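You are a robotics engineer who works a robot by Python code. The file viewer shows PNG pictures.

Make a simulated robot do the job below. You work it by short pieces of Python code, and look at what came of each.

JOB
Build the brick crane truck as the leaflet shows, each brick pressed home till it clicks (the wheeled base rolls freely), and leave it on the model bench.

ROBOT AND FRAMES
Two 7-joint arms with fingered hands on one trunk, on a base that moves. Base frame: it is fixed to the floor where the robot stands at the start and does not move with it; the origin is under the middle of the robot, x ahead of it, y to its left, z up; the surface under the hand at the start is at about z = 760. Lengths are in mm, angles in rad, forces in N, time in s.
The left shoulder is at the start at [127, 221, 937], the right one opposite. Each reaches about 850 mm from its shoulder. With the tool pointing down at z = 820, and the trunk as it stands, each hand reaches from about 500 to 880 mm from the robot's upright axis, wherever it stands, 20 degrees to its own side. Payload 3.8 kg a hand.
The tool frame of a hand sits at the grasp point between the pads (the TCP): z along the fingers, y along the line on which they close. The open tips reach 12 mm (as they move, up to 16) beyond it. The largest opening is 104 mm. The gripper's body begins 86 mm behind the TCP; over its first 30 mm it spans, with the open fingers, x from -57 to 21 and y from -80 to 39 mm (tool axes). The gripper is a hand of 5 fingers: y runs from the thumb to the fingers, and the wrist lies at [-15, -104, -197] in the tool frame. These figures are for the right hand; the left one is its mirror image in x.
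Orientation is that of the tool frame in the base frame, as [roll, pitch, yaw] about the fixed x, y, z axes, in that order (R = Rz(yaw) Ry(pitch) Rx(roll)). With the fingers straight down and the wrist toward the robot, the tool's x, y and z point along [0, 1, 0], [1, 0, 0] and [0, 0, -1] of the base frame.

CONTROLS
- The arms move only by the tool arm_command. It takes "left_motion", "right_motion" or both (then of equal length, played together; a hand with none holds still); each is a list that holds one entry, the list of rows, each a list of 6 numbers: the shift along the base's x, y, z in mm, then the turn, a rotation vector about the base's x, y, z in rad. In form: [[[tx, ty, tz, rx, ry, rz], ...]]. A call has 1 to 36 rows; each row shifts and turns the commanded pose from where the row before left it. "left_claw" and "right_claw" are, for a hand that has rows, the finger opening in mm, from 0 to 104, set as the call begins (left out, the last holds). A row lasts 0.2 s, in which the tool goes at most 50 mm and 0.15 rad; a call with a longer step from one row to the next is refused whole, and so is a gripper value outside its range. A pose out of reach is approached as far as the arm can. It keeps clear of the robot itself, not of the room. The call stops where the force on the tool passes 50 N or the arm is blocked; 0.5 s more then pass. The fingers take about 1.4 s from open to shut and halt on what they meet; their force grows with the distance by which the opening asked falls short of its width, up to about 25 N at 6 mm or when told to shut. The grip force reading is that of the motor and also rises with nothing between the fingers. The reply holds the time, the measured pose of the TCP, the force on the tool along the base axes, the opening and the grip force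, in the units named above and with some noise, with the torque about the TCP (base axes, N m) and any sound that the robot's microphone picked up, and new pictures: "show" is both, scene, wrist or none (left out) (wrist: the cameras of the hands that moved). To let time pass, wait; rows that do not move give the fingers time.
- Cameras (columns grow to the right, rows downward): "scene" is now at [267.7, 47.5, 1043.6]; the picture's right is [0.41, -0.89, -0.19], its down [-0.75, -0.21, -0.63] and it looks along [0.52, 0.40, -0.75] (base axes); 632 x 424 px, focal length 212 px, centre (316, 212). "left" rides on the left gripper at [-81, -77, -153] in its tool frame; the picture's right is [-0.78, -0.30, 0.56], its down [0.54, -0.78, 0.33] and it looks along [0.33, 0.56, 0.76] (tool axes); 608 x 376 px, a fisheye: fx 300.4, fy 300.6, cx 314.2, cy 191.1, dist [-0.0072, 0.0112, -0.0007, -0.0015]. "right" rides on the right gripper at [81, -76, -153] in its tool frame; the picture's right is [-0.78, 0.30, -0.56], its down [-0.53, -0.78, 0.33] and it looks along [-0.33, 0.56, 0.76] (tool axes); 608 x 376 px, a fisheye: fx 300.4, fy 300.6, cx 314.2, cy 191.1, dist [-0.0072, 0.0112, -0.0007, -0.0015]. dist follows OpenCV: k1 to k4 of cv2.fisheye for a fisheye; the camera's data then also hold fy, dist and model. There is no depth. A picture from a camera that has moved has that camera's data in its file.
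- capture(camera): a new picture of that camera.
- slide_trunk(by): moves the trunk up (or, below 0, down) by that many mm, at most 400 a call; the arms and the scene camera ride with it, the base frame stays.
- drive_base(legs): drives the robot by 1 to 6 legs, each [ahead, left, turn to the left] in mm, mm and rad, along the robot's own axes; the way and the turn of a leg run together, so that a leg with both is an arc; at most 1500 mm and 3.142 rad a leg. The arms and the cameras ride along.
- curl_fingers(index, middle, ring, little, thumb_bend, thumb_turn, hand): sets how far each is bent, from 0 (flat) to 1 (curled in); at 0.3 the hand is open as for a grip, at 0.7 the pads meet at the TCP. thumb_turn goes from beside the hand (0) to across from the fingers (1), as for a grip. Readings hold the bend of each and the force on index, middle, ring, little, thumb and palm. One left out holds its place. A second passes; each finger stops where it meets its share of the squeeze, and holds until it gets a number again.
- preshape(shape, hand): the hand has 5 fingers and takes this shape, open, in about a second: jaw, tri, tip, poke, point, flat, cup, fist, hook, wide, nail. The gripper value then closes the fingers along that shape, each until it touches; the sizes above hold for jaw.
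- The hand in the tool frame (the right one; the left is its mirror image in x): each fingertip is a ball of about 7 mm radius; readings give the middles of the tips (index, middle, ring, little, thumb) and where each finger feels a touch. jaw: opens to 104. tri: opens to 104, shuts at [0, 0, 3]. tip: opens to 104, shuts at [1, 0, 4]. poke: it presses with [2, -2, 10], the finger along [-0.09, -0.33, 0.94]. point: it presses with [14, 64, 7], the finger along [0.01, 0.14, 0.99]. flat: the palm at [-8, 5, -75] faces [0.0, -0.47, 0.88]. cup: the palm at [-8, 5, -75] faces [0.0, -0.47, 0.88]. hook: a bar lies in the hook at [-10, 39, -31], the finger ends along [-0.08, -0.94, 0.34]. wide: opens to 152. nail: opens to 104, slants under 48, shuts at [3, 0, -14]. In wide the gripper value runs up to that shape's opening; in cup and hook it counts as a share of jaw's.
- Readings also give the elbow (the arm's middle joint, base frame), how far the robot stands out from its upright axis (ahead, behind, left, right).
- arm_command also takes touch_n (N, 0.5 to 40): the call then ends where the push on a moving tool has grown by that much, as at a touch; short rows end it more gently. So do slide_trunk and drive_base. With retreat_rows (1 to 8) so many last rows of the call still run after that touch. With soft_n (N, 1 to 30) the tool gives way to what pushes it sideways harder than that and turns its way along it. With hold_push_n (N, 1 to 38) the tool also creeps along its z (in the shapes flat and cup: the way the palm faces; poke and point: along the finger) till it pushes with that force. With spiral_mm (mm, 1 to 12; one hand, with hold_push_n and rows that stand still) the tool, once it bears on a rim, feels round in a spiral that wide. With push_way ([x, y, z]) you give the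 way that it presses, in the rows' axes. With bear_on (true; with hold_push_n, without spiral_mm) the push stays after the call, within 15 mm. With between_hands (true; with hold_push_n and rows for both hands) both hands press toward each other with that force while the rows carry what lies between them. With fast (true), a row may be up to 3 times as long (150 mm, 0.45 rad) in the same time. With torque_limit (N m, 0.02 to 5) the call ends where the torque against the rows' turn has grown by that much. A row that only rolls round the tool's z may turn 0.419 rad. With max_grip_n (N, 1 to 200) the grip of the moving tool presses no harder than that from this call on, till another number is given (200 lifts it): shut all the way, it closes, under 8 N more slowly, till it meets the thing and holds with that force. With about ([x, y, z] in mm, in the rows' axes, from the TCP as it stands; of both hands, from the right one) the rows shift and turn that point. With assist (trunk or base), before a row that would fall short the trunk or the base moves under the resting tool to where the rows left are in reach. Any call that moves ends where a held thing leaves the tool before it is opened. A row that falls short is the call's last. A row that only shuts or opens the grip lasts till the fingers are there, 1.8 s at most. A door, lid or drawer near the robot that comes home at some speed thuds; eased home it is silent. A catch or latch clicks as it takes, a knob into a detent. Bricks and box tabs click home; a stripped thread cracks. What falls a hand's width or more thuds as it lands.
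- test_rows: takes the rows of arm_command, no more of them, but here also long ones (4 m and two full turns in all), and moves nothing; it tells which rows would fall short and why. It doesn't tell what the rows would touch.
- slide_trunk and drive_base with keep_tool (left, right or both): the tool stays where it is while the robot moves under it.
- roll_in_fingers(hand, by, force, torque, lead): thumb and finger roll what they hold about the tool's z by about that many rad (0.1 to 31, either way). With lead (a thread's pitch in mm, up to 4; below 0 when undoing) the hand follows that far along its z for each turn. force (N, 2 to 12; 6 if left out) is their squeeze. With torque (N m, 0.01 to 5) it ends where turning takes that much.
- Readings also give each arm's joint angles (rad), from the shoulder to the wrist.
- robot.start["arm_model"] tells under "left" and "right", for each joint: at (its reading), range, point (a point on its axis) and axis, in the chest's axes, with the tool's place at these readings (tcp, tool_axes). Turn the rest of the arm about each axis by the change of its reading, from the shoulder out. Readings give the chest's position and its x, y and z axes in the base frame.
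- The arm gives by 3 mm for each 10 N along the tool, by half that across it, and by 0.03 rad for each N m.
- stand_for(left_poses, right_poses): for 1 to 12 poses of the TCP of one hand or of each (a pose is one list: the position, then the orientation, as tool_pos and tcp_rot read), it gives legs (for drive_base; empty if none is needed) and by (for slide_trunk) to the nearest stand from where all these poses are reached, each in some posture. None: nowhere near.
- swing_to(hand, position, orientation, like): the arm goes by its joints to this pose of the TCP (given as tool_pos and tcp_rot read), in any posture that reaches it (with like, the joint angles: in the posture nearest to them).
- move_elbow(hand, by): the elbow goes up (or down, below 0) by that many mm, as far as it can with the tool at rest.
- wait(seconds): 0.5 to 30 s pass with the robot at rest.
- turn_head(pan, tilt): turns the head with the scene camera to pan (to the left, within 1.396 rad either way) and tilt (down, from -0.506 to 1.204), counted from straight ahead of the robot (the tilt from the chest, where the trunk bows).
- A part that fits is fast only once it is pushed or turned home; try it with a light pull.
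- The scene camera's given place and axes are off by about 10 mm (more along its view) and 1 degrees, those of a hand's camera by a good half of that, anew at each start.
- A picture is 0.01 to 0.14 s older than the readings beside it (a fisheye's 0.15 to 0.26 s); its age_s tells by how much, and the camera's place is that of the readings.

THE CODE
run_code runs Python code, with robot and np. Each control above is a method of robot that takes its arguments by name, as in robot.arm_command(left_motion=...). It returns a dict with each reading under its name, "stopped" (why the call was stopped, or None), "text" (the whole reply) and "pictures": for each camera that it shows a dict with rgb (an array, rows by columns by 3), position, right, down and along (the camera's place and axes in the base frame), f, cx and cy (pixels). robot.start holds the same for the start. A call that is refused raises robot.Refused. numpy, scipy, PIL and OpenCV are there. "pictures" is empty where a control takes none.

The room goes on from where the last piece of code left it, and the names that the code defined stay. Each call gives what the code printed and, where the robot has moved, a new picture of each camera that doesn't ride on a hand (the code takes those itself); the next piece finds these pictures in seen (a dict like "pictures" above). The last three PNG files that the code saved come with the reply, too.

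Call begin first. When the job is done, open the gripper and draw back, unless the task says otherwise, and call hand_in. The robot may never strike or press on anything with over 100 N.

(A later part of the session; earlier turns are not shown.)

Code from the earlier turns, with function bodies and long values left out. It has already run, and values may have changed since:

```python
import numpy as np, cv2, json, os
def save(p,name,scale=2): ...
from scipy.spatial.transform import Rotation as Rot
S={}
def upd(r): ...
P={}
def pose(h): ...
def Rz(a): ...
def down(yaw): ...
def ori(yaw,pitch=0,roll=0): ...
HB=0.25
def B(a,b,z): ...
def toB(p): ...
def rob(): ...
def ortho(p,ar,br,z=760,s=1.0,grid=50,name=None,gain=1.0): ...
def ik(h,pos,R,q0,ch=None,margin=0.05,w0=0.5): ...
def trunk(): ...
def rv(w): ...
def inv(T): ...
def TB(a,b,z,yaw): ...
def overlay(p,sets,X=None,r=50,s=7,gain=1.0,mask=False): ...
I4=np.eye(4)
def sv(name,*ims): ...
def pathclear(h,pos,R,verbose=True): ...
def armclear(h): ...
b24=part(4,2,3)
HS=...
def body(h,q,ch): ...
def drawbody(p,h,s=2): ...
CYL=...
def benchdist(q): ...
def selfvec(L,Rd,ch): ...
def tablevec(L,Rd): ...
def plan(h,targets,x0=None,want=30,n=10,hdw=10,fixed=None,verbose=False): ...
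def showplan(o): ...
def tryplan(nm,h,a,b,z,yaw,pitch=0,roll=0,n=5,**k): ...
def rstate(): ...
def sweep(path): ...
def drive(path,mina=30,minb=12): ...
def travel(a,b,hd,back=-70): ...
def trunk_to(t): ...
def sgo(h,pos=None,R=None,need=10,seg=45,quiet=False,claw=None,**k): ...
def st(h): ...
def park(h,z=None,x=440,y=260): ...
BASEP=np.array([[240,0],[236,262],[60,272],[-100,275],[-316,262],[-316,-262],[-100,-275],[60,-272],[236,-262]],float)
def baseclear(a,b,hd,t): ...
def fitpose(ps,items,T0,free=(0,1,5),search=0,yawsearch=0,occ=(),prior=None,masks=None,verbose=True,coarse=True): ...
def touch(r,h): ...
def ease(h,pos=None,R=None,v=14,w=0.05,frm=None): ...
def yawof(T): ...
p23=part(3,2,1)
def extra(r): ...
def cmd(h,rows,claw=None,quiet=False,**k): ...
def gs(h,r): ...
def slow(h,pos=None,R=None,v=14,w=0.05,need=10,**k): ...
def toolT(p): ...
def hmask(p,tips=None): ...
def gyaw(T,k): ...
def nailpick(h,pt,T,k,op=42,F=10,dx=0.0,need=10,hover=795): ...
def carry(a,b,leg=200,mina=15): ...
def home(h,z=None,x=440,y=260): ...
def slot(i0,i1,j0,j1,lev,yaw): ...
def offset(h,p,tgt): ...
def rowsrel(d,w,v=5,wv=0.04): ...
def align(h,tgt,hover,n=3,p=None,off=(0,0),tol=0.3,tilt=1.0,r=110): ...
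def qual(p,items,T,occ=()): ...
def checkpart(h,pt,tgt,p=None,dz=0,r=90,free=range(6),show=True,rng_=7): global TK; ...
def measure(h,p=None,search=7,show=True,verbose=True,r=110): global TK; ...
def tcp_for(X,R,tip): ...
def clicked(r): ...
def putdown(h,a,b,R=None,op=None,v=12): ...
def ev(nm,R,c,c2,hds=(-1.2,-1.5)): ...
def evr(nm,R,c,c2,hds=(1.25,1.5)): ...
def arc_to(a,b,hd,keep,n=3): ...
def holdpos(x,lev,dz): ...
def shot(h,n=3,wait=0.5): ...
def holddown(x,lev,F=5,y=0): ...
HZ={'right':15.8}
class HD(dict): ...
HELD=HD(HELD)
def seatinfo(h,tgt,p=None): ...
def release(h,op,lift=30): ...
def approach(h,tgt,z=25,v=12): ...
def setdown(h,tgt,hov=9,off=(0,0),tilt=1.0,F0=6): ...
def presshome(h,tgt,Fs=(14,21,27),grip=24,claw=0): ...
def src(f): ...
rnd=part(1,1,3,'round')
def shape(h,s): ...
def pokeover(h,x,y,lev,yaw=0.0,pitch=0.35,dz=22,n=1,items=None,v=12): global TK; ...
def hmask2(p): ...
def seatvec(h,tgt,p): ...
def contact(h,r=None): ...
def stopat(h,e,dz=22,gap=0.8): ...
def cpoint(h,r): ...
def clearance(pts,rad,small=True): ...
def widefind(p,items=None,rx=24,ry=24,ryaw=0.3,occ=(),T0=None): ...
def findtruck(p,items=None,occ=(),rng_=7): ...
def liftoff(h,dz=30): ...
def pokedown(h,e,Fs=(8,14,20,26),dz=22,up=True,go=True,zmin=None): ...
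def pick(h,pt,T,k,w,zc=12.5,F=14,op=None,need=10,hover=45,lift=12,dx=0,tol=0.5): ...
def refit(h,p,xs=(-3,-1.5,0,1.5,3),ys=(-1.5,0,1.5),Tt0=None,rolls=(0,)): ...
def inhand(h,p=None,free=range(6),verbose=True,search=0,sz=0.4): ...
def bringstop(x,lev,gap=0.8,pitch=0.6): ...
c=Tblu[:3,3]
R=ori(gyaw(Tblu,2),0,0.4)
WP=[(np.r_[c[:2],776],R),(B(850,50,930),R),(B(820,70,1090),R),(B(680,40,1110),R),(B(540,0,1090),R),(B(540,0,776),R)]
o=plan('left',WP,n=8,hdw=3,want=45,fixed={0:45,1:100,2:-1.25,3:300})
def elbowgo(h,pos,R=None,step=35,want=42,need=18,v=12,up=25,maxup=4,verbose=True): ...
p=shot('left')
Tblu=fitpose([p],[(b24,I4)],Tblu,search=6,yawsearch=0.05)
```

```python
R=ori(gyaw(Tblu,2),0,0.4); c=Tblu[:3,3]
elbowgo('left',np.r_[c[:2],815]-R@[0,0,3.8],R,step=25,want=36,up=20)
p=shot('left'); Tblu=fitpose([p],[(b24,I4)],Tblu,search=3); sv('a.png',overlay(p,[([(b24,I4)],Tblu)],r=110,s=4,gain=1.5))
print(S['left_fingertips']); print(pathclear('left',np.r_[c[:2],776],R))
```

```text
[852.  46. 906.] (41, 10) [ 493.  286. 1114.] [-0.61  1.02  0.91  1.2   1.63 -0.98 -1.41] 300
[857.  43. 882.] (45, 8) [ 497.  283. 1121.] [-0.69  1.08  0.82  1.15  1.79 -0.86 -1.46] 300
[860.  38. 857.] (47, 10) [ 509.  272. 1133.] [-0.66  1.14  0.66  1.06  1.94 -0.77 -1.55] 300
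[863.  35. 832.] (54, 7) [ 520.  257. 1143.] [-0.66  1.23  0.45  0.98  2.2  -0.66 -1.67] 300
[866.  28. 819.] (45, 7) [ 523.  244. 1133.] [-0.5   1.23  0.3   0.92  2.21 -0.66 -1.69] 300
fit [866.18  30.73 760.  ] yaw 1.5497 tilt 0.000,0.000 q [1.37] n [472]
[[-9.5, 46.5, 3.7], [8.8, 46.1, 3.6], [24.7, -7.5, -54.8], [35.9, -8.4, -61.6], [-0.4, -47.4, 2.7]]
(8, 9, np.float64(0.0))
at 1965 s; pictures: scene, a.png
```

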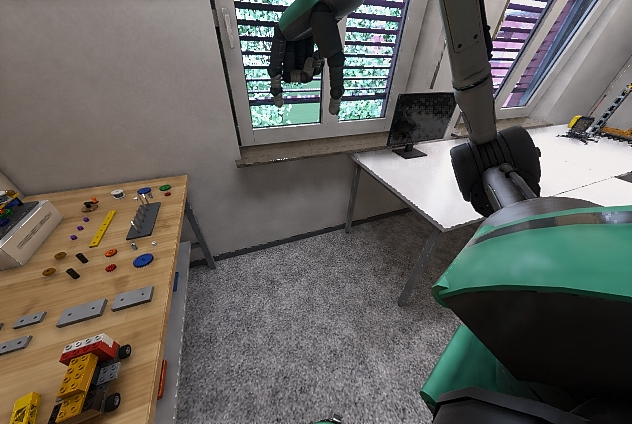

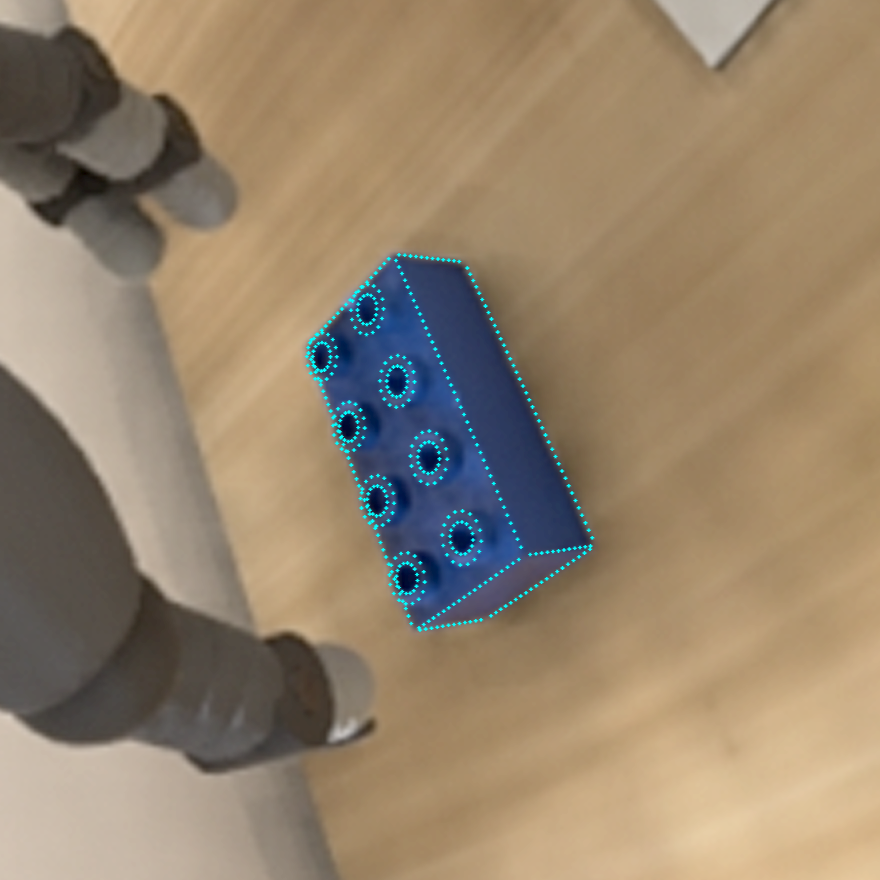

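```python
R=ori(gyaw(Tblu,2),0,0.4); c=Tblu[:3,3]
elbowgo('left',c+[0,0,19]-R@[0,0,3.6],R,step=14,want=30,up=15,v=6)
p=shot('left'); Tblu=fitpose([p],[(b24,I4)],Tblu,search=3); c=Tblu[:3,3]; R=ori(gyaw(Tblu,2),0,0.4)
d=c+[0,0,12.8]-R@[0,0,3.6]-p['tool'][0]; print(toB(d).round(1),pathclear('left',pose('left')[0]+d,R))
r=cmd('left',rowsrel(d,Rot.from_matrix(R@p['tool'][1].T).as_rotvec(),v=3),touch_n=3); st('left')
r=cmd('left',[[0]*6]*7,claw=42,max_grip_n=16)
p=shot('left'); T=fitpose([p],[(b24,I4)],Tblu,search=2); HELD['left']=(b24,inv(toolT(p))@T); HZ.pop('left',None)
cmd('left',rowsrel(np.array([0,0,12.]),np.zeros(3),v=3),quiet=True); p,T=inhand('left'); sv('a.png',overlay(p,[([(b24,I4)],T)],r=100,s=4,gain=1.5))
```

```text
[866.  28. 804.] (34, 8) [ 522.  242. 1125.] [-0.4   1.2   0.23  0.87  2.2  -0.67 -1.73] 300
[865.  30. 791.] (30, 8) [ 523.  232. 1123.] [-0.32  1.21  0.09  0.81  2.32 -0.66 -1.83] 300
[865.  30. 783.] (30, 8) [ 525.  224. 1124.] [-0.26  1.24 -0.05  0.78  2.45 -0.64 -1.9 ] 300
fit [866.8   30.44 760.  ] yaw 1.5492 tilt 0.000,0.000 q [1.36] n [453]
[ 0.4  0.4 -6.5] (25, 8, np.float64(0.0))
t1972.2 [865.3  30.6 776.4] F[0.4,-0.2,-0.6] M[0.0,-0.02,0.01] open 77.4 ff[0.1,0.1,0.0] touchNone 
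left [865.26  30.58 776.4 ] yaw -1.5920 tilt 0.396,-0.001 clear (22, 8) F [0.4, -0.2, -0.6] open 77.4 grip 0.1 q [-0.17  1.21 -0.1   0.72  2.42 -0.67 -1.91]
t1974.4 [865.4  30.7 776.6] F[-0.03,0.05,0.09] M[0.02,0.0,0.01] open 57.7 ff[7.7,7.4,15.2] touch [[-8.9,31.2,4.9],[8.2,31.2,3.8],[0.5,-33.6,2.9]] 
fit [867.95  31.78 760.  ] yaw 1.5395 tilt 0.000,0.000 q [1.32] n [311]
in hand [-4.15 -1.15 16.06] change [-0.07 -0.02 -0.01] [-0.012  0.002 -0.001] q 1.37 | world [867.64  31.27 770.83] yaw 1.5383 tilt -0.011,0.003
at 1977 s; pictures: scene, a.png
```

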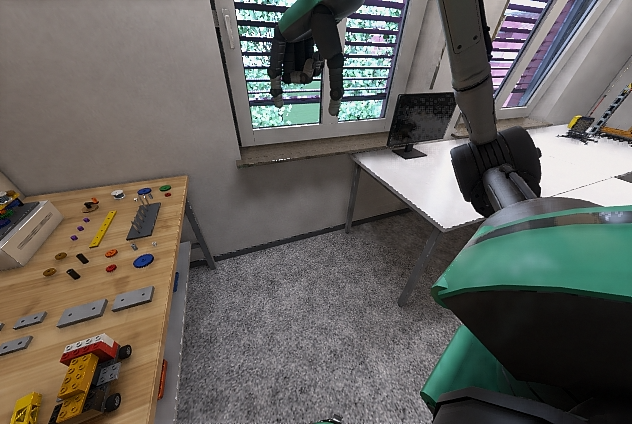

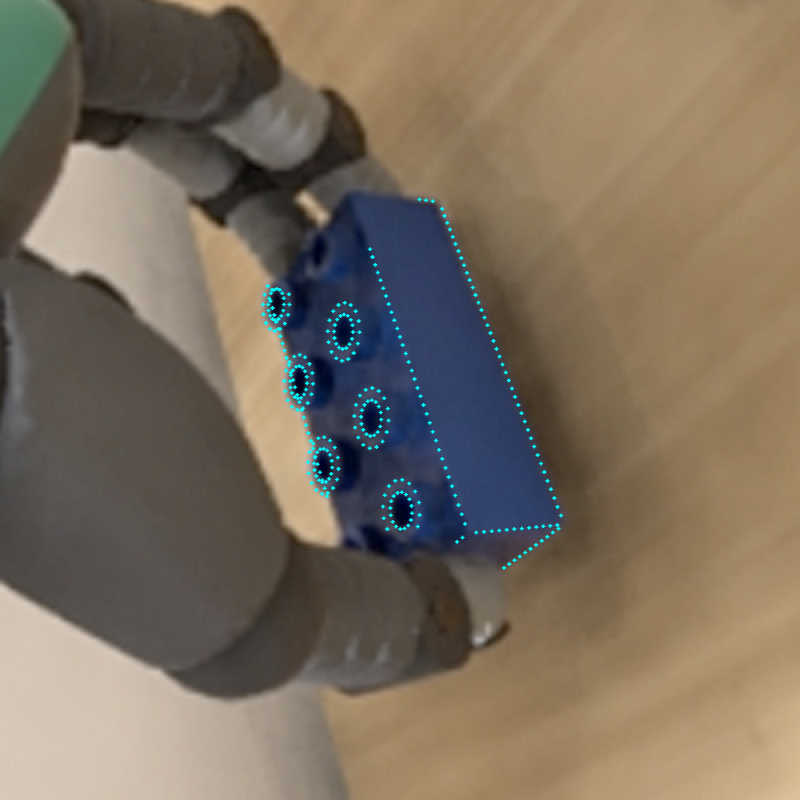

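```python
elbowgo('left',B(862,35,830),R,step=22,want=30,up=15,v=8,need=15,verbose=False)
elbowgo('left',B(850,50,930),R,step=35,want=35,v=10,verbose=False)
elbowgo('left',B(815,75,1085),R,step=50,want=35,v=12,verbose=False); st('left'); p,T=inhand('left')
print(sweep([(-225,95,-1.26)]), toB(np.array(S['left_elbow'])))
```

```text
left [ 814.56   75.73 1083.6 ] yaw -1.5862 tilt 0.400,-0.003 clear (78, 7) F [0.6, 0.8, -0.6] open 56.5 grip 16.3 q [-0.81  1.    1.47  1.51  1.52 -1.37 -1.13]
in hand [-4.49 -1.23 16.06] change [ 0.07  0.31 -0.13] [0.003 0.013 0.012] q 1.49 | world [ 816.67   76.4  1066.92] yaw 1.5559 tilt -0.012,0.018
(49, 78) [ 483.189  314.742 1139.1  ]
at 1994 s; pictures: scene
```

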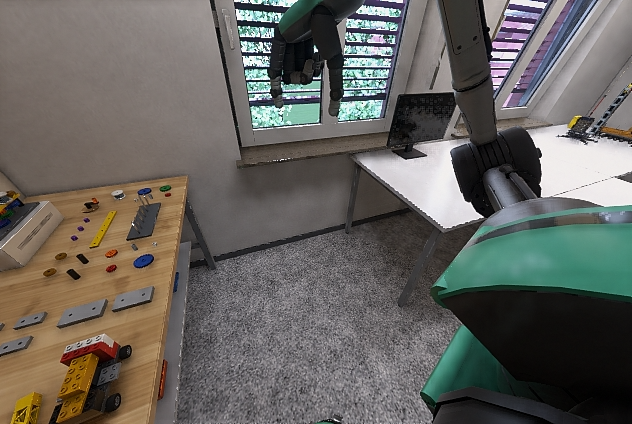

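```python
carry(-260,95); st('left')
elbowgo('left',B(400,0,1000),R,step=50,v=12,verbose=False); st('left')
elbowgo('left',B(345,-50,830),R,step=50,v=12,verbose=False); st('left')
p,T=inhand('left'); w=Rot.from_matrix(Rz(yawof(T))@T[:3,:3].T).as_rotvec()
print(pathclear('left',B(340,-55,776),R)); save(p,'a.png')
```

```text
stand [-262.98   96.57   -1.26  301.  ]
left [ 512.49   74.21 1084.2 ] yaw -1.5864 tilt 0.398,-0.006 clear (114, 35) F [-0.1, 0.2, -0.6] open 56.3 grip 15.7 q [-0.81  1.    1.47  1.51  1.52 -1.37 -1.13]
left [400.81   2.21 998.4 ] yaw -1.5958 tilt 0.401,-0.002 clear (197, 35) F [0.5, 0.1, -1.0] open 56.6 grip 15.7 q [-0.78  0.74  1.19  2.02  1.31 -1.18 -0.83]
left [347.84 -50.01 831.4 ] yaw -1.5866 tilt 0.400,0.001 clear (201, 35) F [0.3, -0.3, -0.8] open 56.9 grip 16.2 q [-0.69  0.63  0.66  1.96  0.94 -0.8  -0.72]
in hand [-3.72 -1.45 16.07] change [ 0.22 -0.71  0.29] [-0.001 -0.013 -0.018] q 1.59 | world [349.87 -49.19 815.13] yaw 1.5377 tilt -0.013,0.001
(197, 35, np.float64(0.0))
at 2013 s; pictures: scene, a.png
```

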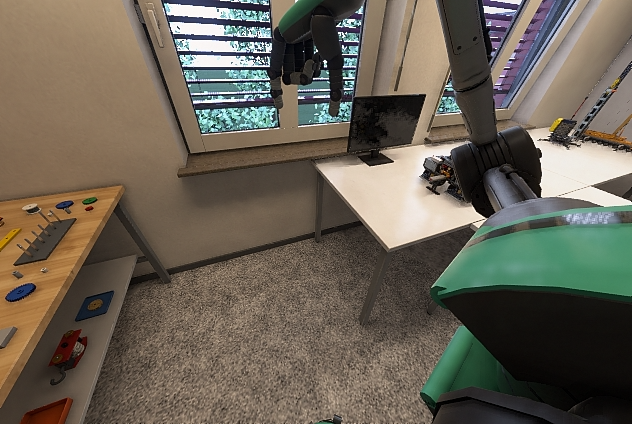

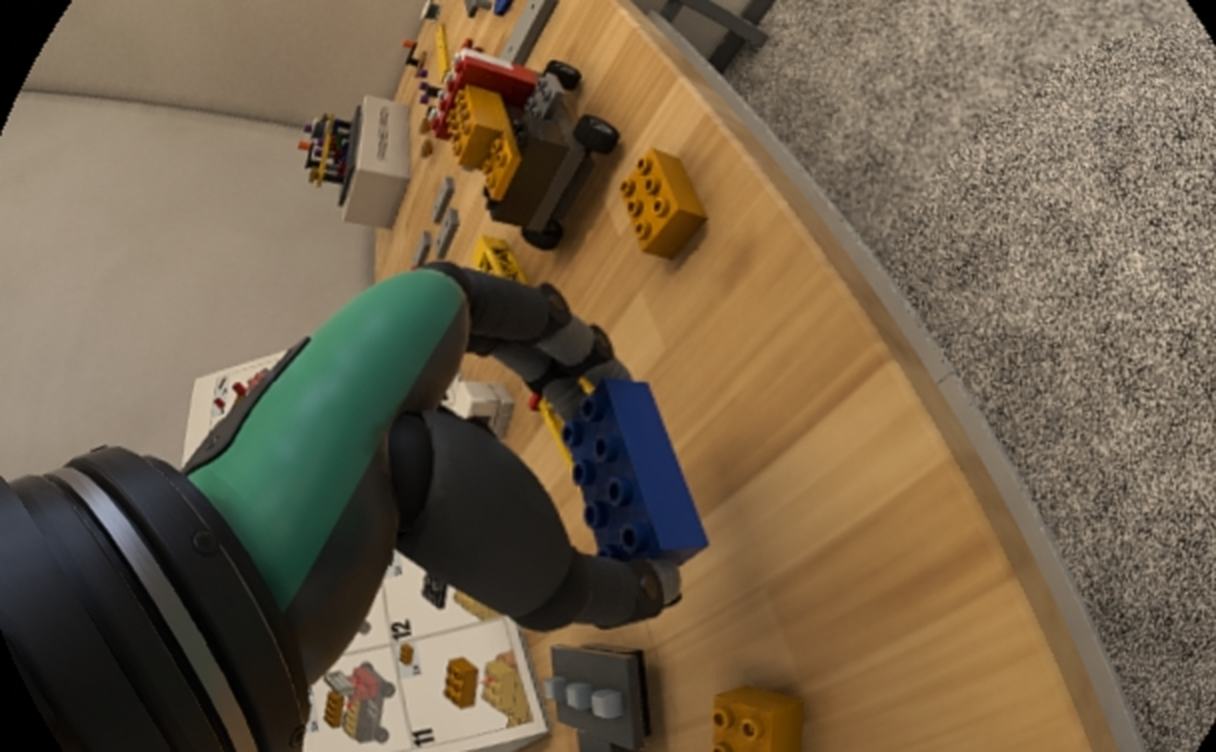

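```python
Tblu=putdown('left',342,-55,R=rv(w)@pose('left')[1],op=78)
elbowgo('left',B(380,0,1100),R,step=90,v=20,verbose=False); st('left')
print(list(P.keys()))
To2=TB(922,360,760,0); Tk23=TB(708,455,760,0)
for nm,T_,yaws,ros in (('orange',To2,(-1.6,-1.2,-0.8,0),(0,0.3)),):
  for yw in yaws:
    for ro in ros:
        R_=ori(HB+yw,0,ro); L=np.array([np.r_[T_[:2,3],776]+R_@(np.array(c_,float)*[-1,1,1]) for c_,r in HS]); cl=clearance(L,np.array([r for _,r in HS])); print(nm,yw,ro,round(cl.min()),cl.argmin())
```

```text
fit [341.13 -53.49 760.  ] yaw 1.5278 tilt 0.000,0.000 q [1.42] n [472]
left [ 378.2     0.96 1099.2 ] yaw -1.5892 tilt 0.398,0.001 clear (255, 35) F [-0.1, -0.4, 0.2] open 79.6 grip 0.0 q [-0.74  0.85  1.41  2.1   1.39 -1.44 -0.68]
['s1', 's2', 's3', 'l0', 'st', 'L0', 'rl', 'm1', 'm2', 'd1', 'd2', 'y1', 'y2', 'self', 'bh', 'b1', 'b2', 'b3', 'b4', 'f1', 'u1', 'u2', 'u3', 'fl', 'u4', 'pl1', 'n0', 'g1', 'k1', 'k2', 'le1']
orange -1.6 0 1 5
orange -1.6 0.3 21 11
orange -1.2 0 -4 5
orange -1.2 0.3 14 11
orange -0.8 0 -2 5
orange -0.8 0.3 12 11
orange 0 0 9 9
orange 0 0.3 8 9
at 2030 s; pictures: scene
```

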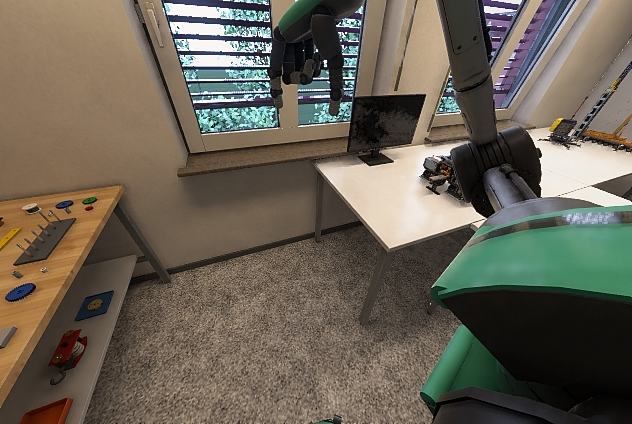

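```python
ims=[ortho(P[k],(560,990),(230,640),766,1.6,50,gain=1.3) for k in ('b1','b2','b3','b4')]
sv('a.png',ims[0],ims[1]); sv('b.png',ims[2],ims[3])
for k in ('b1','b2','b3','b4'): print(k,toB(P[k]['position']).round())
```

```text
b1 [ 608.  301. 1290.]
b2 [ 696.  356. 1117.]
b3 [ 718.  317. 1017.]
b4 [ 717.  318. 1060.]
at 2030 s; pictures: a.png, b.png
```

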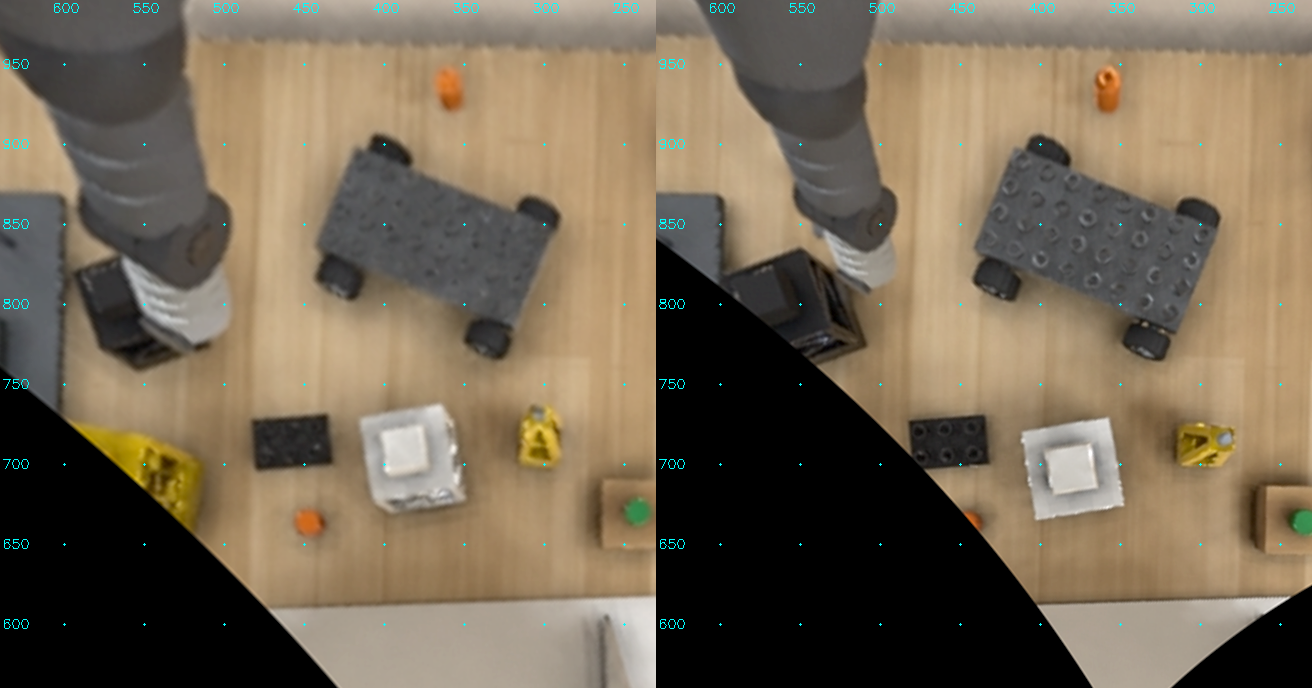

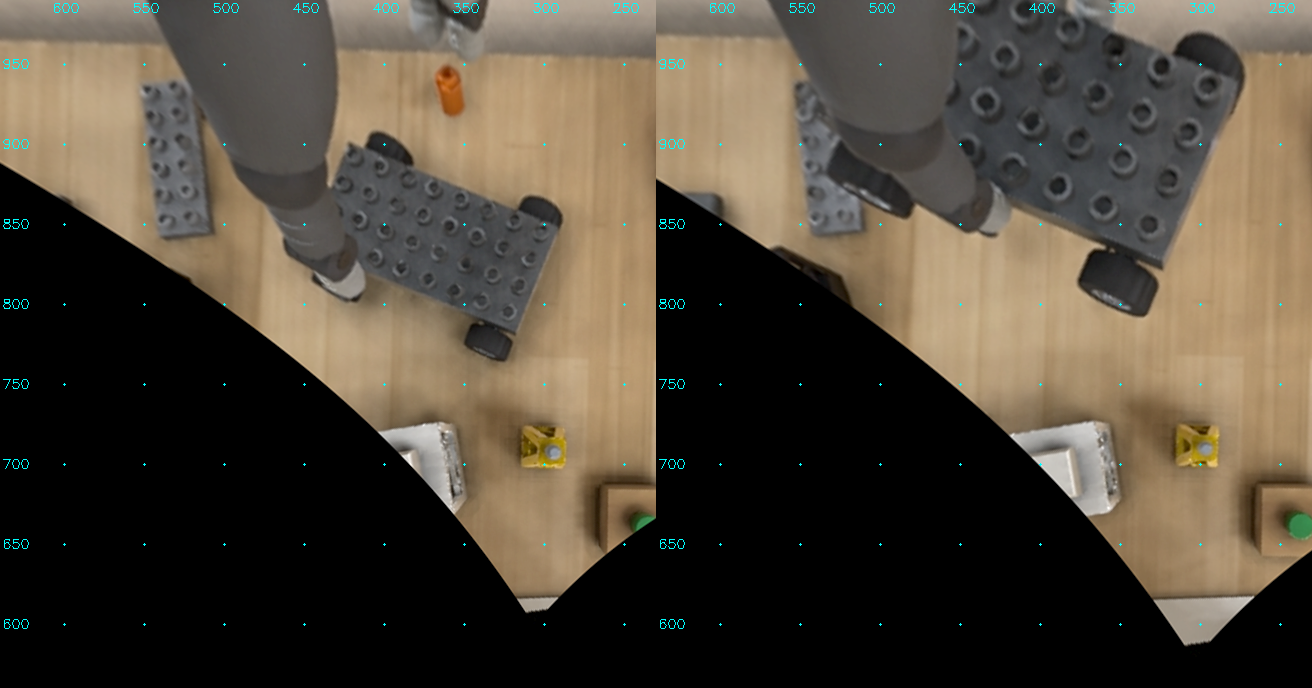

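```python
slow('left',B(380,0,1180),R,v=18); shape('left','tip'); cmd('left',[[0]*6]*3,claw=32,quiet=True)
print(sweep([(-263,450,-1.26),(45,450,-1.26)]))
drive([(-263,450,-1.26),(45,450,-1.26)]); st('left'); print(toB(np.array(S['left_elbow'])))
elbowgo('left',B(790,400,1100),ori(HB-1.6,0,0.1),step=60,v=16); P['t1']=shot('left')
elbowgo('left',B(810,420,960),ori(HB-1.6,0,0.1),step=35,v=14); P['t2']=shot('left')
save(P['t2'],'a.png'); sv('b.png',*[ortho(P[k],(600,990),(300,640),766,2.2,50,gain=1.3) for k in ('t1','t2')])
```

```text
(51, 79)
stand [ 49.54 452.72  -1.27 301.  ] sweep 51 79
left [ 688.98  352.71 1179.6 ] yaw -1.5914 tilt 0.397,-0.001 clear (77, 5) F [0.1, -0.2, 0.4] open 30.9 grip 0.0 q [-0.71  1.03  1.57  2.    1.46 -1.62 -0.61]
[ 494.712  653.316 1138.8  ]
[ 730.  374. 1146.] (77, 5) [ 498.  651. 1140.] [-0.7   1.04  1.5   1.76  1.51 -1.61 -0.76] 301
[ 774.  393. 1111.] (80, 5) [ 515.  641. 1154.] [-0.72  1.13  1.44  1.45  1.59 -1.61 -0.91] 301
[ 791.  401. 1100.] (81, 5) [ 517.  631. 1159.] [-0.7   1.16  1.41  1.33  1.61 -1.61 -0.97] 301
[ 796.  405. 1065.] (75, 5) [ 506.  637. 1148.] [-0.69  1.11  1.34  1.32  1.61 -1.55 -1.03] 301
[ 801.  410. 1030.] (72, 7) [ 508.  640. 1145.] [-0.71  1.09  1.28  1.3   1.63 -1.48 -1.08] 301
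[805. 414. 996.] (63, 7) [ 504.  641. 1135.] [-0.68  1.06  1.19  1.26  1.64 -1.42 -1.14] 301
[811. 421. 962.] (55, 7) [ 501.  637. 1128.] [-0.64  1.06  1.11  1.19  1.65 -1.38 -1.22] 301
[809. 420. 960.] (54, 7) [ 500.  637. 1126.] [-0.64  1.05  1.11  1.2   1.65 -1.38 -1.21] 301
at 2053 s; pictures: scene, a.png, b.png
```

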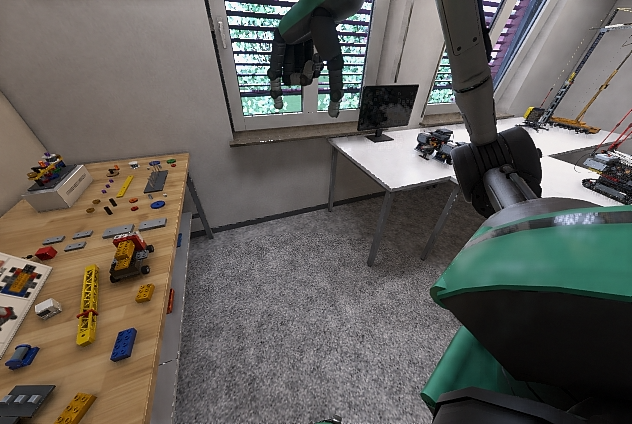

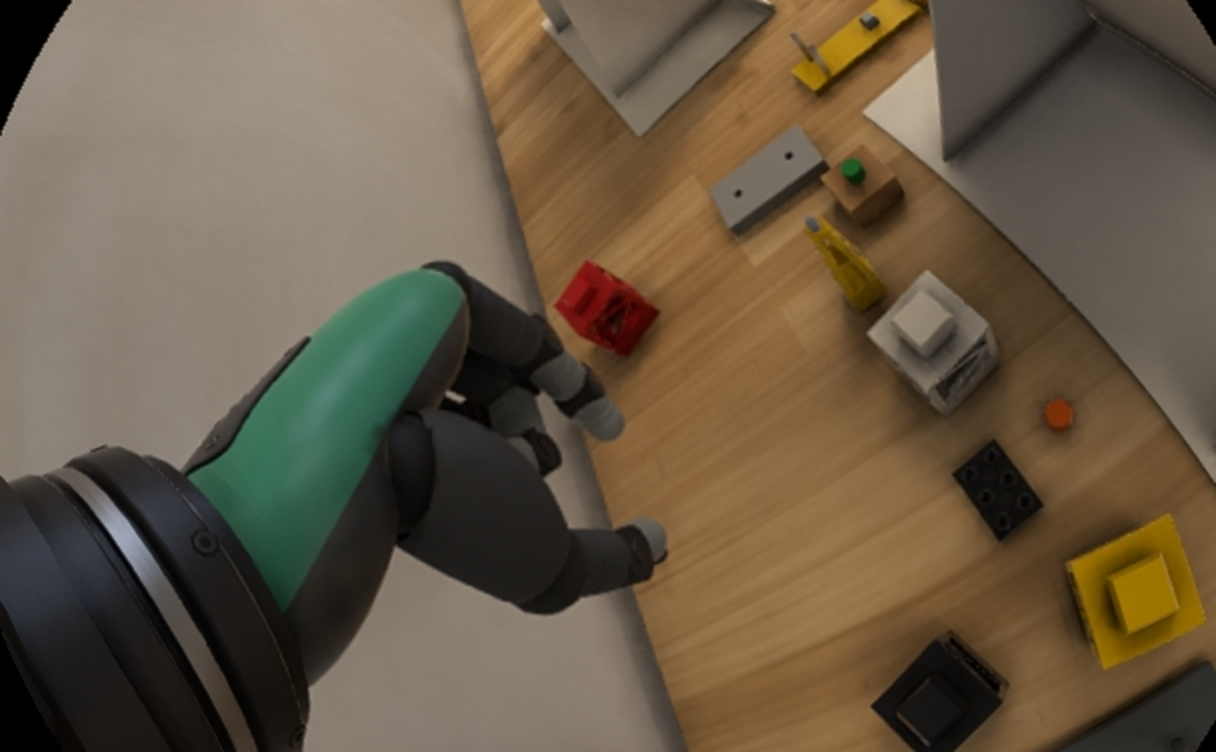

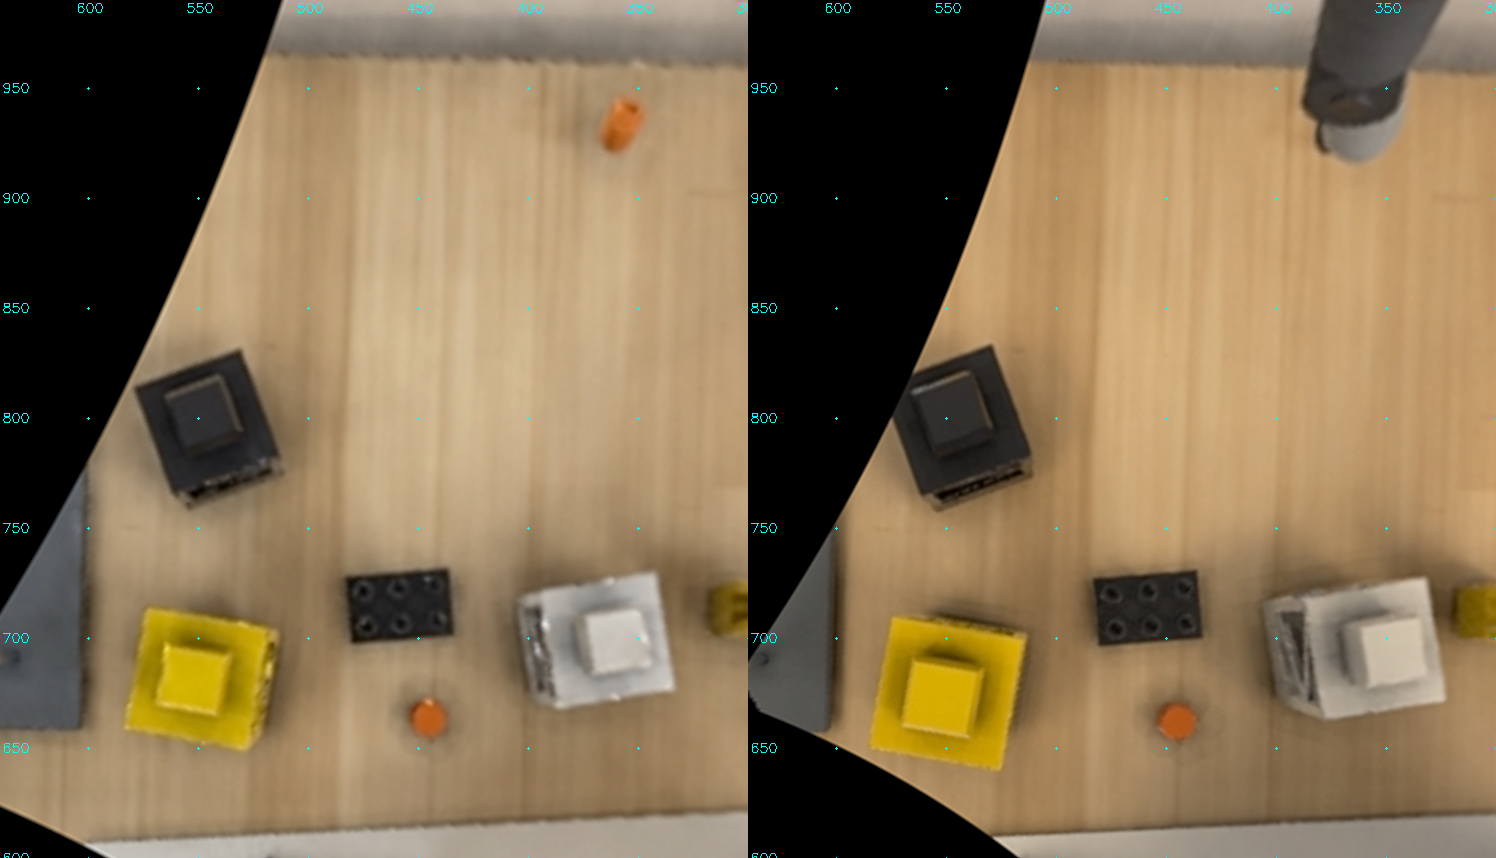

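```python
Tk23=fitpose([P['t1'],P['t2']],[(p23,I4)],TB(714,458,760,1.63),search=3,yawsearch=0.05)
To2=fitpose([P['t1']],[(rnd,I4)],TB(930,360,760,0),free=(0,1),search=6)
sv('a.png',overlay(P['t1'],[([(rnd,I4)],To2)],r=25,s=12,gain=1.2),overlay(P['t2'],[([(p23,I4)],Tk23)],r=50,s=6,gain=1.4))
CYL.update(mastY=(685,541,32,840),mastYp=(685,541,16,858),mastW=(696,378,32,812),mastWp=(696,378,16,830),mastK=(790,540,32,812),mastKp=(790,540,16,832))
fx={0:50,2:-1.27,3:301}
for ro in (0,-0.15):
    R_=ori(gyaw(Tk23,1),0,ro); L=np.array([np.r_[Tk23[:2,3],753]+R_@(np.array(c_,float)*[-1,1,1]) for c_,r in HS]); cl=clearance(L,np.array([r for _,r in HS])); print('plate roll',ro,cl.round(),toB(L[0]).round())
    o=plan('left',[(np.r_[Tk23[:2,3],753],R_),(np.r_[Tk23[:2,3],900],R_)],n=5,hdw=3,want=40,fixed=fx); [showplan(x) for x in o[:3]]
for yw,ro in ((-1.6,0.4),(-1.6,0.6),(-1.2,0.5)):
    R_=ori(HB+yw,0,ro); print('orange',yw,ro)
    o=plan('left',[(np.r_[To2[:2,3],775],R_),(np.r_[To2[:2,3],900],R_)],n=6,hdw=3,want=40); [showplan(x) for x in o[:3]]
```

```text
fit [713.98 458.43 760.  ] yaw 1.6535 tilt 0.000,0.000 q [1.6, 1.51] n [356, 328]
fit [931.46 358.74 760.  ] yaw 0.0000 tilt 0.000,0.000 q [1.14] n [75]
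plate roll 0 [105.  61.  54.  20.  34.  -1.  29.  47.  68.  32.  24.  -8.  35.  45.] [819. 452. 950.]
  cost 601 err 2.4 clear [(-6, 33), (89, 31)] base 47 stand [ 50.   443.22  -1.27 301.  ] q [ 0.64  1.27 -1.53  0.51  2.53 -1.55 -2.88]
  cost 601 err 2.4 clear [(-6, 33), (89, 31)] base 47 stand [ 50.   441.06  -1.27 301.  ] q [ 0.62  1.27 -1.5   0.52  2.51 -1.55 -2.88]
  cost 601 err 2.4 clear [(-6, 33), (89, 31)] base 47 stand [ 50.   450.94  -1.27 301.  ] q [ 0.72  1.26 -1.65  0.51  2.58 -1.54 -2.88]
plate roll -0.15 [119.  71.  44.   8.  28. -10.  18.  57.  80.  36.  18. -14.  37.  48.] [821. 423. 946.]
  cost 901 err 4.0 clear [(-11, 33), (90, 33)] base 45 stand [ 50.   397.11  -1.27 301.  ] q [ 0.74  1.25 -1.85  0.46  2.63 -1.57 -2.88]
  cost 901 err 4.0 clear [(-11, 33), (90, 33)] base 45 stand [ 50.   397.09  -1.27 301.  ] q [ 0.74  1.25 -1.85  0.46  2.63 -1.57 -2.88]
  cost 901 err 4.0 clear [(-11, 33), (90, 33)] base 45 stand [ 50.   397.09  -1.27 301.  ] q [ 0.74  1.25 -1.85  0.46  2.63 -1.57 -2.88]
orange -1.6 0.4
  cost 197 err 1.2 clear [(18, 33), (18, 33)] base 22 stand [ 505.18 1134.89   -1.62  104.62] q [ 1.37  0.6  -0.52  0.93  0.41 -1.15 -0.09]
  cost 197 err 1.2 clear [(18, 33), (18, 33)] base 22 stand [ 509.29 1134.78   -1.62  108.76] q [ 1.31  0.49 -0.31  0.92  0.24 -1.17 -0.18]
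  cost 202 err 1.2 clear [(18, 33), (18, 33)] base 22 stand [ 470.64 1138.7    -1.6   115.95] q [ 1.39  0.45 -0.25  0.69  0.22 -1.05 -0.3 ]
orange -1.6 0.6
  cost 39 err 0.3 clear [(28, 33), (28, 33)] base 22 stand [ 458.36 1137.18   -1.62   95.39] q [ 1.38  0.62 -0.54  0.92  0.27 -1.11 -0.14]
  cost 70 err 1.0 clear [(28, 33), (29, 33)] base 21 stand [ 57.27 650.55  -1.02  48.31] q [ 1.91  1.25 -1.4   1.12  1.6  -0.78 -0.96]
  cost 167 err 1.7 clear [(24, 5), (28, 33)] base 21 stand [ 78.02 546.44  -1.27 211.17] q [ 1.18  1.54 -1.66  1.04  2.74 -0.29 -1.85]
orange -1.2 0.5
  cost 218 err 1.2 clear [(16, 33), (16, 33)] base 22 stand [ 555.07 1133.59   -1.61   61.65] q [ 1.65  0.51 -0.84  0.95  0.25 -1.52  0.41]
  cost 220 err 1.2 clear [(16, 33), (16, 33)] base 22 stand [ 579.21 1133.06   -1.61  103.31] q [ 1.65  0.43 -1.15  0.74  0.43 -1.36  0.56]
  cost 230 err 1.2 clear [(16, 33), (16, 33)] base 22 stand [ 75.24 478.37  -1.27 325.19] q [ 0.5   1.18 -1.06  0.6   2.37 -0.19 -1.35]
at 2053 s; pictures: a.png
```

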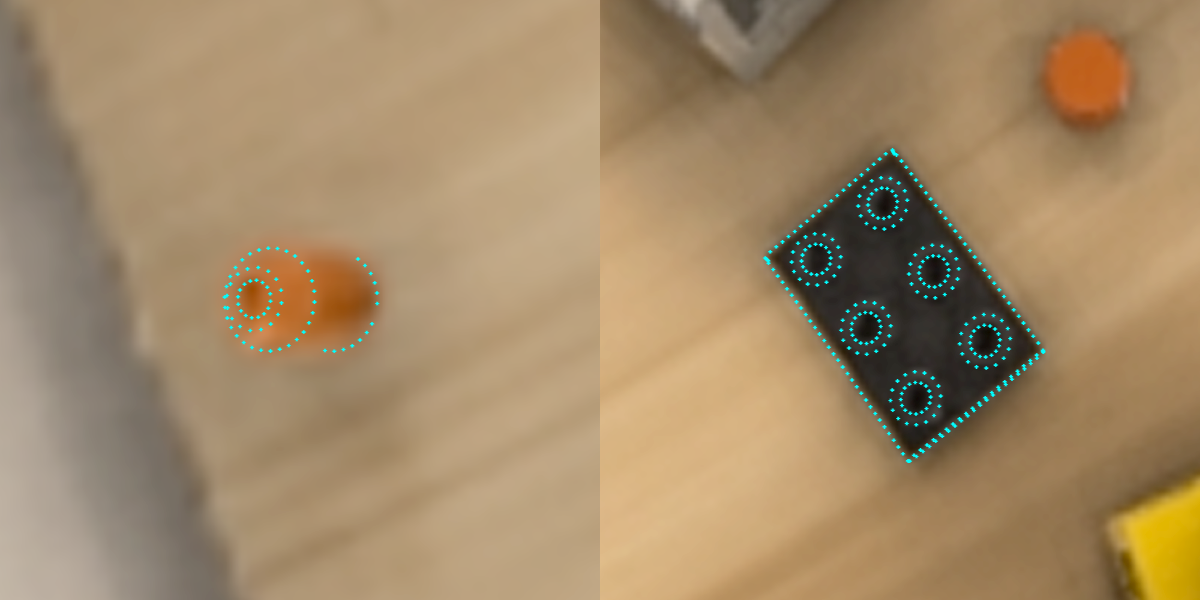

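```python
for k,ro in ((1,0.15),(-1,-0.2)):
    R_=ori(gyaw(Tk23,k),0,ro); L=np.array([np.r_[Tk23[:2,3],753]+R_@(np.array(c_,float)*[-1,1,1]) for c_,r in HS]); cl=clearance(L,np.array([r for _,r in HS])); print('plate',k,ro,cl.round(),toB(L[0]).round())
    o=plan('left',[(np.r_[Tk23[:2,3],753],R_),(np.r_[Tk23[:2,3],900],R_)],n=8,hdw=3,want=35,fixed={1:1148}); [showplan(x) for x in o[:4]]
    o=plan('left',[(np.r_[Tk23[:2,3],753],R_),(np.r_[Tk23[:2,3],900],R_)],n=6,hdw=3,want=35); [showplan(x) for x in o[:2]]
```

```text
plate 1 0.15 [91. 47. 41. 31. 21. 10. 19. 34. 58. 27. 30. -1. 27. 42.] [816. 482. 950.]
  cost 319 err 0.8 clear [(-1, 33), (84, 31)] base 22 stand [ 478.08 1148.     -1.67  144.81] q [ 1.18  0.54 -0.4   0.88  1.28 -1.5  -1.48]
  cost 319 err 0.8 clear [(-1, 33), (84, 31)] base 32 stand [ 447.38 1148.     -1.63  117.13] q [ 1.68  0.8  -1.45  0.9   2.11 -1.23 -1.52]
  cost 319 err 0.8 clear [(-1, 33), (51, 5)] base 33 stand [ 536.61 1148.     -1.63  135.59] q [ 1.36  0.58 -0.9   0.94  1.6  -1.3  -1.33]
  cost 319 err 0.8 clear [(-1, 33), (84, 31)] base 27 stand [ 487.1  1148.     -1.57  110.47] q [ 1.4   0.52 -0.69  0.91  1.45 -1.47 -1.39]
  cost 319 err 0.8 clear [(-1, 33), (84, 31)] base 22 stand [ 499.87 1138.44   -1.59  143.06] q [ 1.28  0.51 -0.69  0.88  1.44 -1.4  -1.42]
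  cost 322 err 0.9 clear [(-1, 33), (84, 31)] base 22 stand [ 67.97 510.94  -1.2  285.14] q [ 0.74  1.3  -1.36  0.77  2.4  -1.46 -2.76]
plate -1 -0.2 [ 14.  20.  -0. -23.   5.  -1.  30.  72.  88.  41.  27.   6.  19.  37.] [606. 503. 943.]
  cost 963 err 5.0 clear [(-17, 25), (27, 23)] base 22 stand [ 349.81 1148.     -1.39   93.34] q [ 1.95  0.31 -1.83  0.86  1.11 -1.56  2.14]
  cost 964 err 5.0 clear [(-17, 25), (27, 23)] base 24 stand [ 354.59 1148.     -1.45  116.94] q [ 1.78  0.36 -1.65  0.84  0.93 -1.58  2.12]
  cost 964 err 5.0 clear [(-17, 25), (27, 23)] base 23 stand [ 350.66 1148.     -1.41  102.8 ] q [ 1.78  0.32 -1.54  0.84  0.84 -1.63  2.08]
  cost 965 err 5.0 clear [(-17, 25), (27, 23)] base 25 stand [ 347.   1148.     -1.44  113.71] q [ 1.7   0.36 -1.44  0.84  0.75 -1.63  2.06]
  cost 985 err 5.1 clear [(-17, 25), (27, 23)] base 22 stand [ 50.51 659.59  -0.96 154.83] q [ 0.81  1.27 -0.78  1.85  0.62 -1.31  1.72]
  cost 1935 err 5.4 clear [(-24, 18), (27, 23)] base 22 stand [102.06  97.61  -0.18 297.89] q [ 1.47  1.02 -2.29  1.15  1.78 -0.11  0.46]
at 2053 s; pictures: none, as the robot has not moved
```

```python
elbowgo('left',B(790,400,1110),step=50,v=16,verbose=False)
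elbowgo('left',B(640,250,1230),down(HB-1.6),step=80,v=20,verbose=False); st('left')
drive([(-120,450,-1.27)]); home('left',z=1280,x=380,y=220)
print(sweep([(-120,450,-1.6),(-120,1260,-1.6),(480,1260,-1.6),(480,1155,-1.6)]))
drive([(-120,450,-1.6),(-120,1260,-1.6),(480,1260,-1.6),(480,1155,-1.6)]); st('left'); st('right'); print(toB(np.array(S['left_elbow'])))
```

```text
left [ 640.13  251.55 1227.8 ] yaw -1.5988 tilt 0.000,-0.001 clear (125, 5) F [0.5, 0.4, -0.7] open 30.9 grip 0.1 q [-0.63  1.43  1.39  1.68  1.74 -1.65 -0.28]
stand [-118.75  448.83   -1.26  303.  ] sweep 54 126
left [ 207.39  154.18 1280.  ] yaw -1.6618 tilt 0.002,0.005 clear (225, 5) F [-0.5, -0.5, 1.1] open 30.9 grip 0.1 q [ 1.64  1.15 -0.73  2.08  1.66 -1.75  0.53]
(39, -15)
Traceback (most recent call last):
  File "code216", line 5, in <module>
    drive([(-120,450,-1.6),(-120,1260,-1.6),(480,1260,-1.6),(480,1155,-1.6)]); st('left'); st('right'); print(toB(np.array(S['left_elbow'])))
    ~~~~~^^^^^^^^^^^^^^^^^^^^^^^^^^^^^^^^^^^^^^^^^^^^^^^^^^^^^^^^^^^^^^^^^^^^
  File "code39", line 17, in drive
    if mb<minb or ma<mina: raise RuntimeError(f'sweep base {mb} arms {ma}')
                           ^^^^^^^^^^^^^^^^^^^^^^^^^^^^^^^^^^^^^^^^^^^^^^^^
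RuntimeError: sweep base 39 arms -15
at 2073 s; pictures: scene
```

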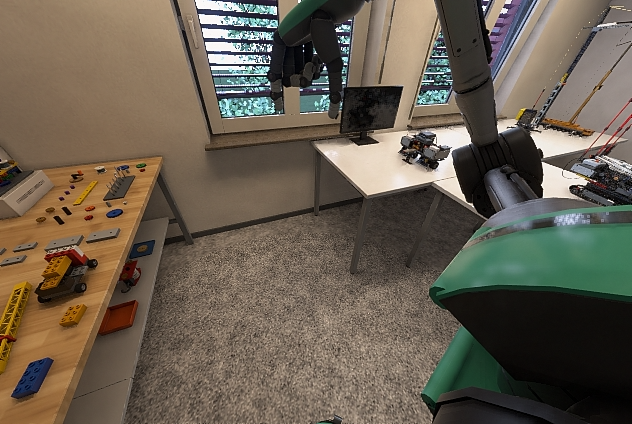

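```python
print(toB(np.array(S['left_elbow'])), Rz(-rob()[1])@(np.array(S['left_elbow'])-rob()[0]))
for a_,b1,b2 in ((450,1190,1155),(430,1180,1155),(450,1165,1155),(470,1160,1155)):
    print(a_,b1,b2,sweep([(-120,450,-1.6),(-120,b1,-1.6),(a_,b1,-1.6),(a_,b2,-1.6)]), baseclear(a_,b2,HB-1.6,120).min().round())
```

```text
[ 386.461  439.553 1254.3  ] [ 163.655  477.75  1254.3  ]
450 1190 1155 (38, 15) 38.0
430 1180 1155 (37, 35) 37.0
450 1165 1155 (35, 15) 38.0
470 1160 1155 (31, -5) 39.0
at 2073 s; pictures: none, as the robot has not moved
```

```python
for i in range(2):
    r=upd(robot.move_elbow(hand='left',by=-60)); print(r['stopped'],extra(r),(Rz(-rob()[1])@(np.array(S['left_elbow'])-rob()[0])).round()); st('left')
path=[(-120,450,-1.6),(-120,1180,-1.6),(450,1180,-1.6),(450,1155,-1.6)]
print(sweep(path))
```

```text
None [] [ 212.  445. 1207.]
left [ 207.61  154.64 1280.  ] yaw -1.6618 tilt 0.001,0.003 clear (204, 5) F [0.2, 0.0, -0.7] open 30.9 grip 0.1 q [ 1.36  0.92 -0.36  2.09  1.49 -2.    0.54]
None ['left hand out of reach, approached as far as the arm can: row 1'] [ 212.  445. 1207.]
left [ 207.56  154.45 1279.9 ] yaw -1.6618 tilt 0.002,0.003 clear (204, 5) F [0.4, -0.2, 0.0] open 30.9 grip 0.0 q [ 1.36  0.92 -0.36  2.09  1.49 -2.    0.54]
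(38, 48)
at 2074 s; pictures: scene
```

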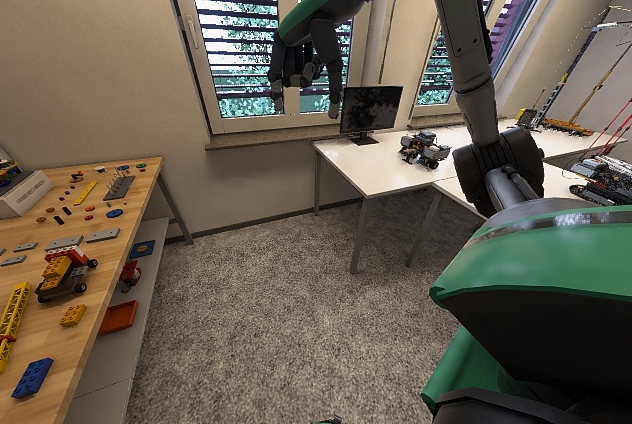

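```python
drive([(-120,450,-1.6),(-120,1185,-1.6),(370,1185,-1.6),(370,1158,-1.6)]); st('left'); st('right')
trunk_to(130); st('left'); st('right'); print(toB(np.array(S['left_elbow'])))
Ro=ori(HB-1.6,0,0.55)
elbowgo('left',B(740,620,1020),ori(HB-1.6,0,0.3),step=60,v=18,want=20)
elbowgo('left',B(790,420,930),Ro,step=60,v=18,want=20)
```

```text
Traceback (most recent call last):
  File "code219", line 1, in <module>
    drive([(-120,450,-1.6),(-120,1185,-1.6),(370,1185,-1.6),(370,1158,-1.6)]); st('left'); st('right')
    ~~~~~^^^^^^^^^^^^^^^^^^^^^^^^^^^^^^^^^^^^^^^^^^^^^^^^^^^^^^^^^^^^^^^^^^^^
  File "code39", line 27, in drive
    if r['stopped']: raise RuntimeError(r['stopped'])
                     ^^^^^^^^^^^^^^^^^^^^^^^^^^^^^^^^
RuntimeError: stopped in leg 1: the robot was blocked (the scanner: something stands in the base's way); the commanded pose is now the measured one
at 2090 s; pictures: scene
```

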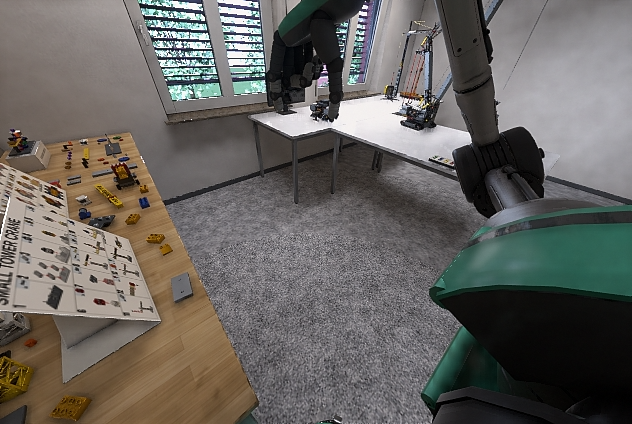

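```python
print(np.round(rstate(),2), baseclear(*rstate()[:2],HB+rstate()[2],trunk()).round()); st('left'); st('right'); print(BASEP)
```

```text
[ 375.06 1173.8    -1.58  304.  ] [129. 127. 131. 200. 201. 566. 564. 416. 415.  94.  69. 245. 405. 621. 712. 538. 423. 335.  54. 508. 246. 234. 229. 239. 763. 779. 778. 770. 402. 507. 612.
 396. 616. 391. 611. 393. 613.]
left [ 588.16  792.11 1278.5 ] yaw -1.9868 tilt 0.001,0.002 clear (121, 5) F [0.5, 0.8, 0.0] open 30.9 grip 0.1 q [ 1.36  0.92 -0.36  2.09  1.49 -2.    0.54]
right [  76.39  794.71 1289.6 ] yaw -1.1778 tilt -0.003,0.002 clear (564, 31) F [-0.3, 0.1, 0.4] open 75.3 grip 0.0 q [ 1.34  1.15 -0.34  1.98  1.61 -1.9   0.33]
[[ 240.    0.]
 [ 236.  262.]
 [  60.  272.]
 [-100.  275.]
 [-316.  262.]
 [-316. -262.]
 [-100. -275.]
 [  60. -272.]
 [ 236. -262.]]
at 2090 s; pictures: none, as the robot has not moved
```

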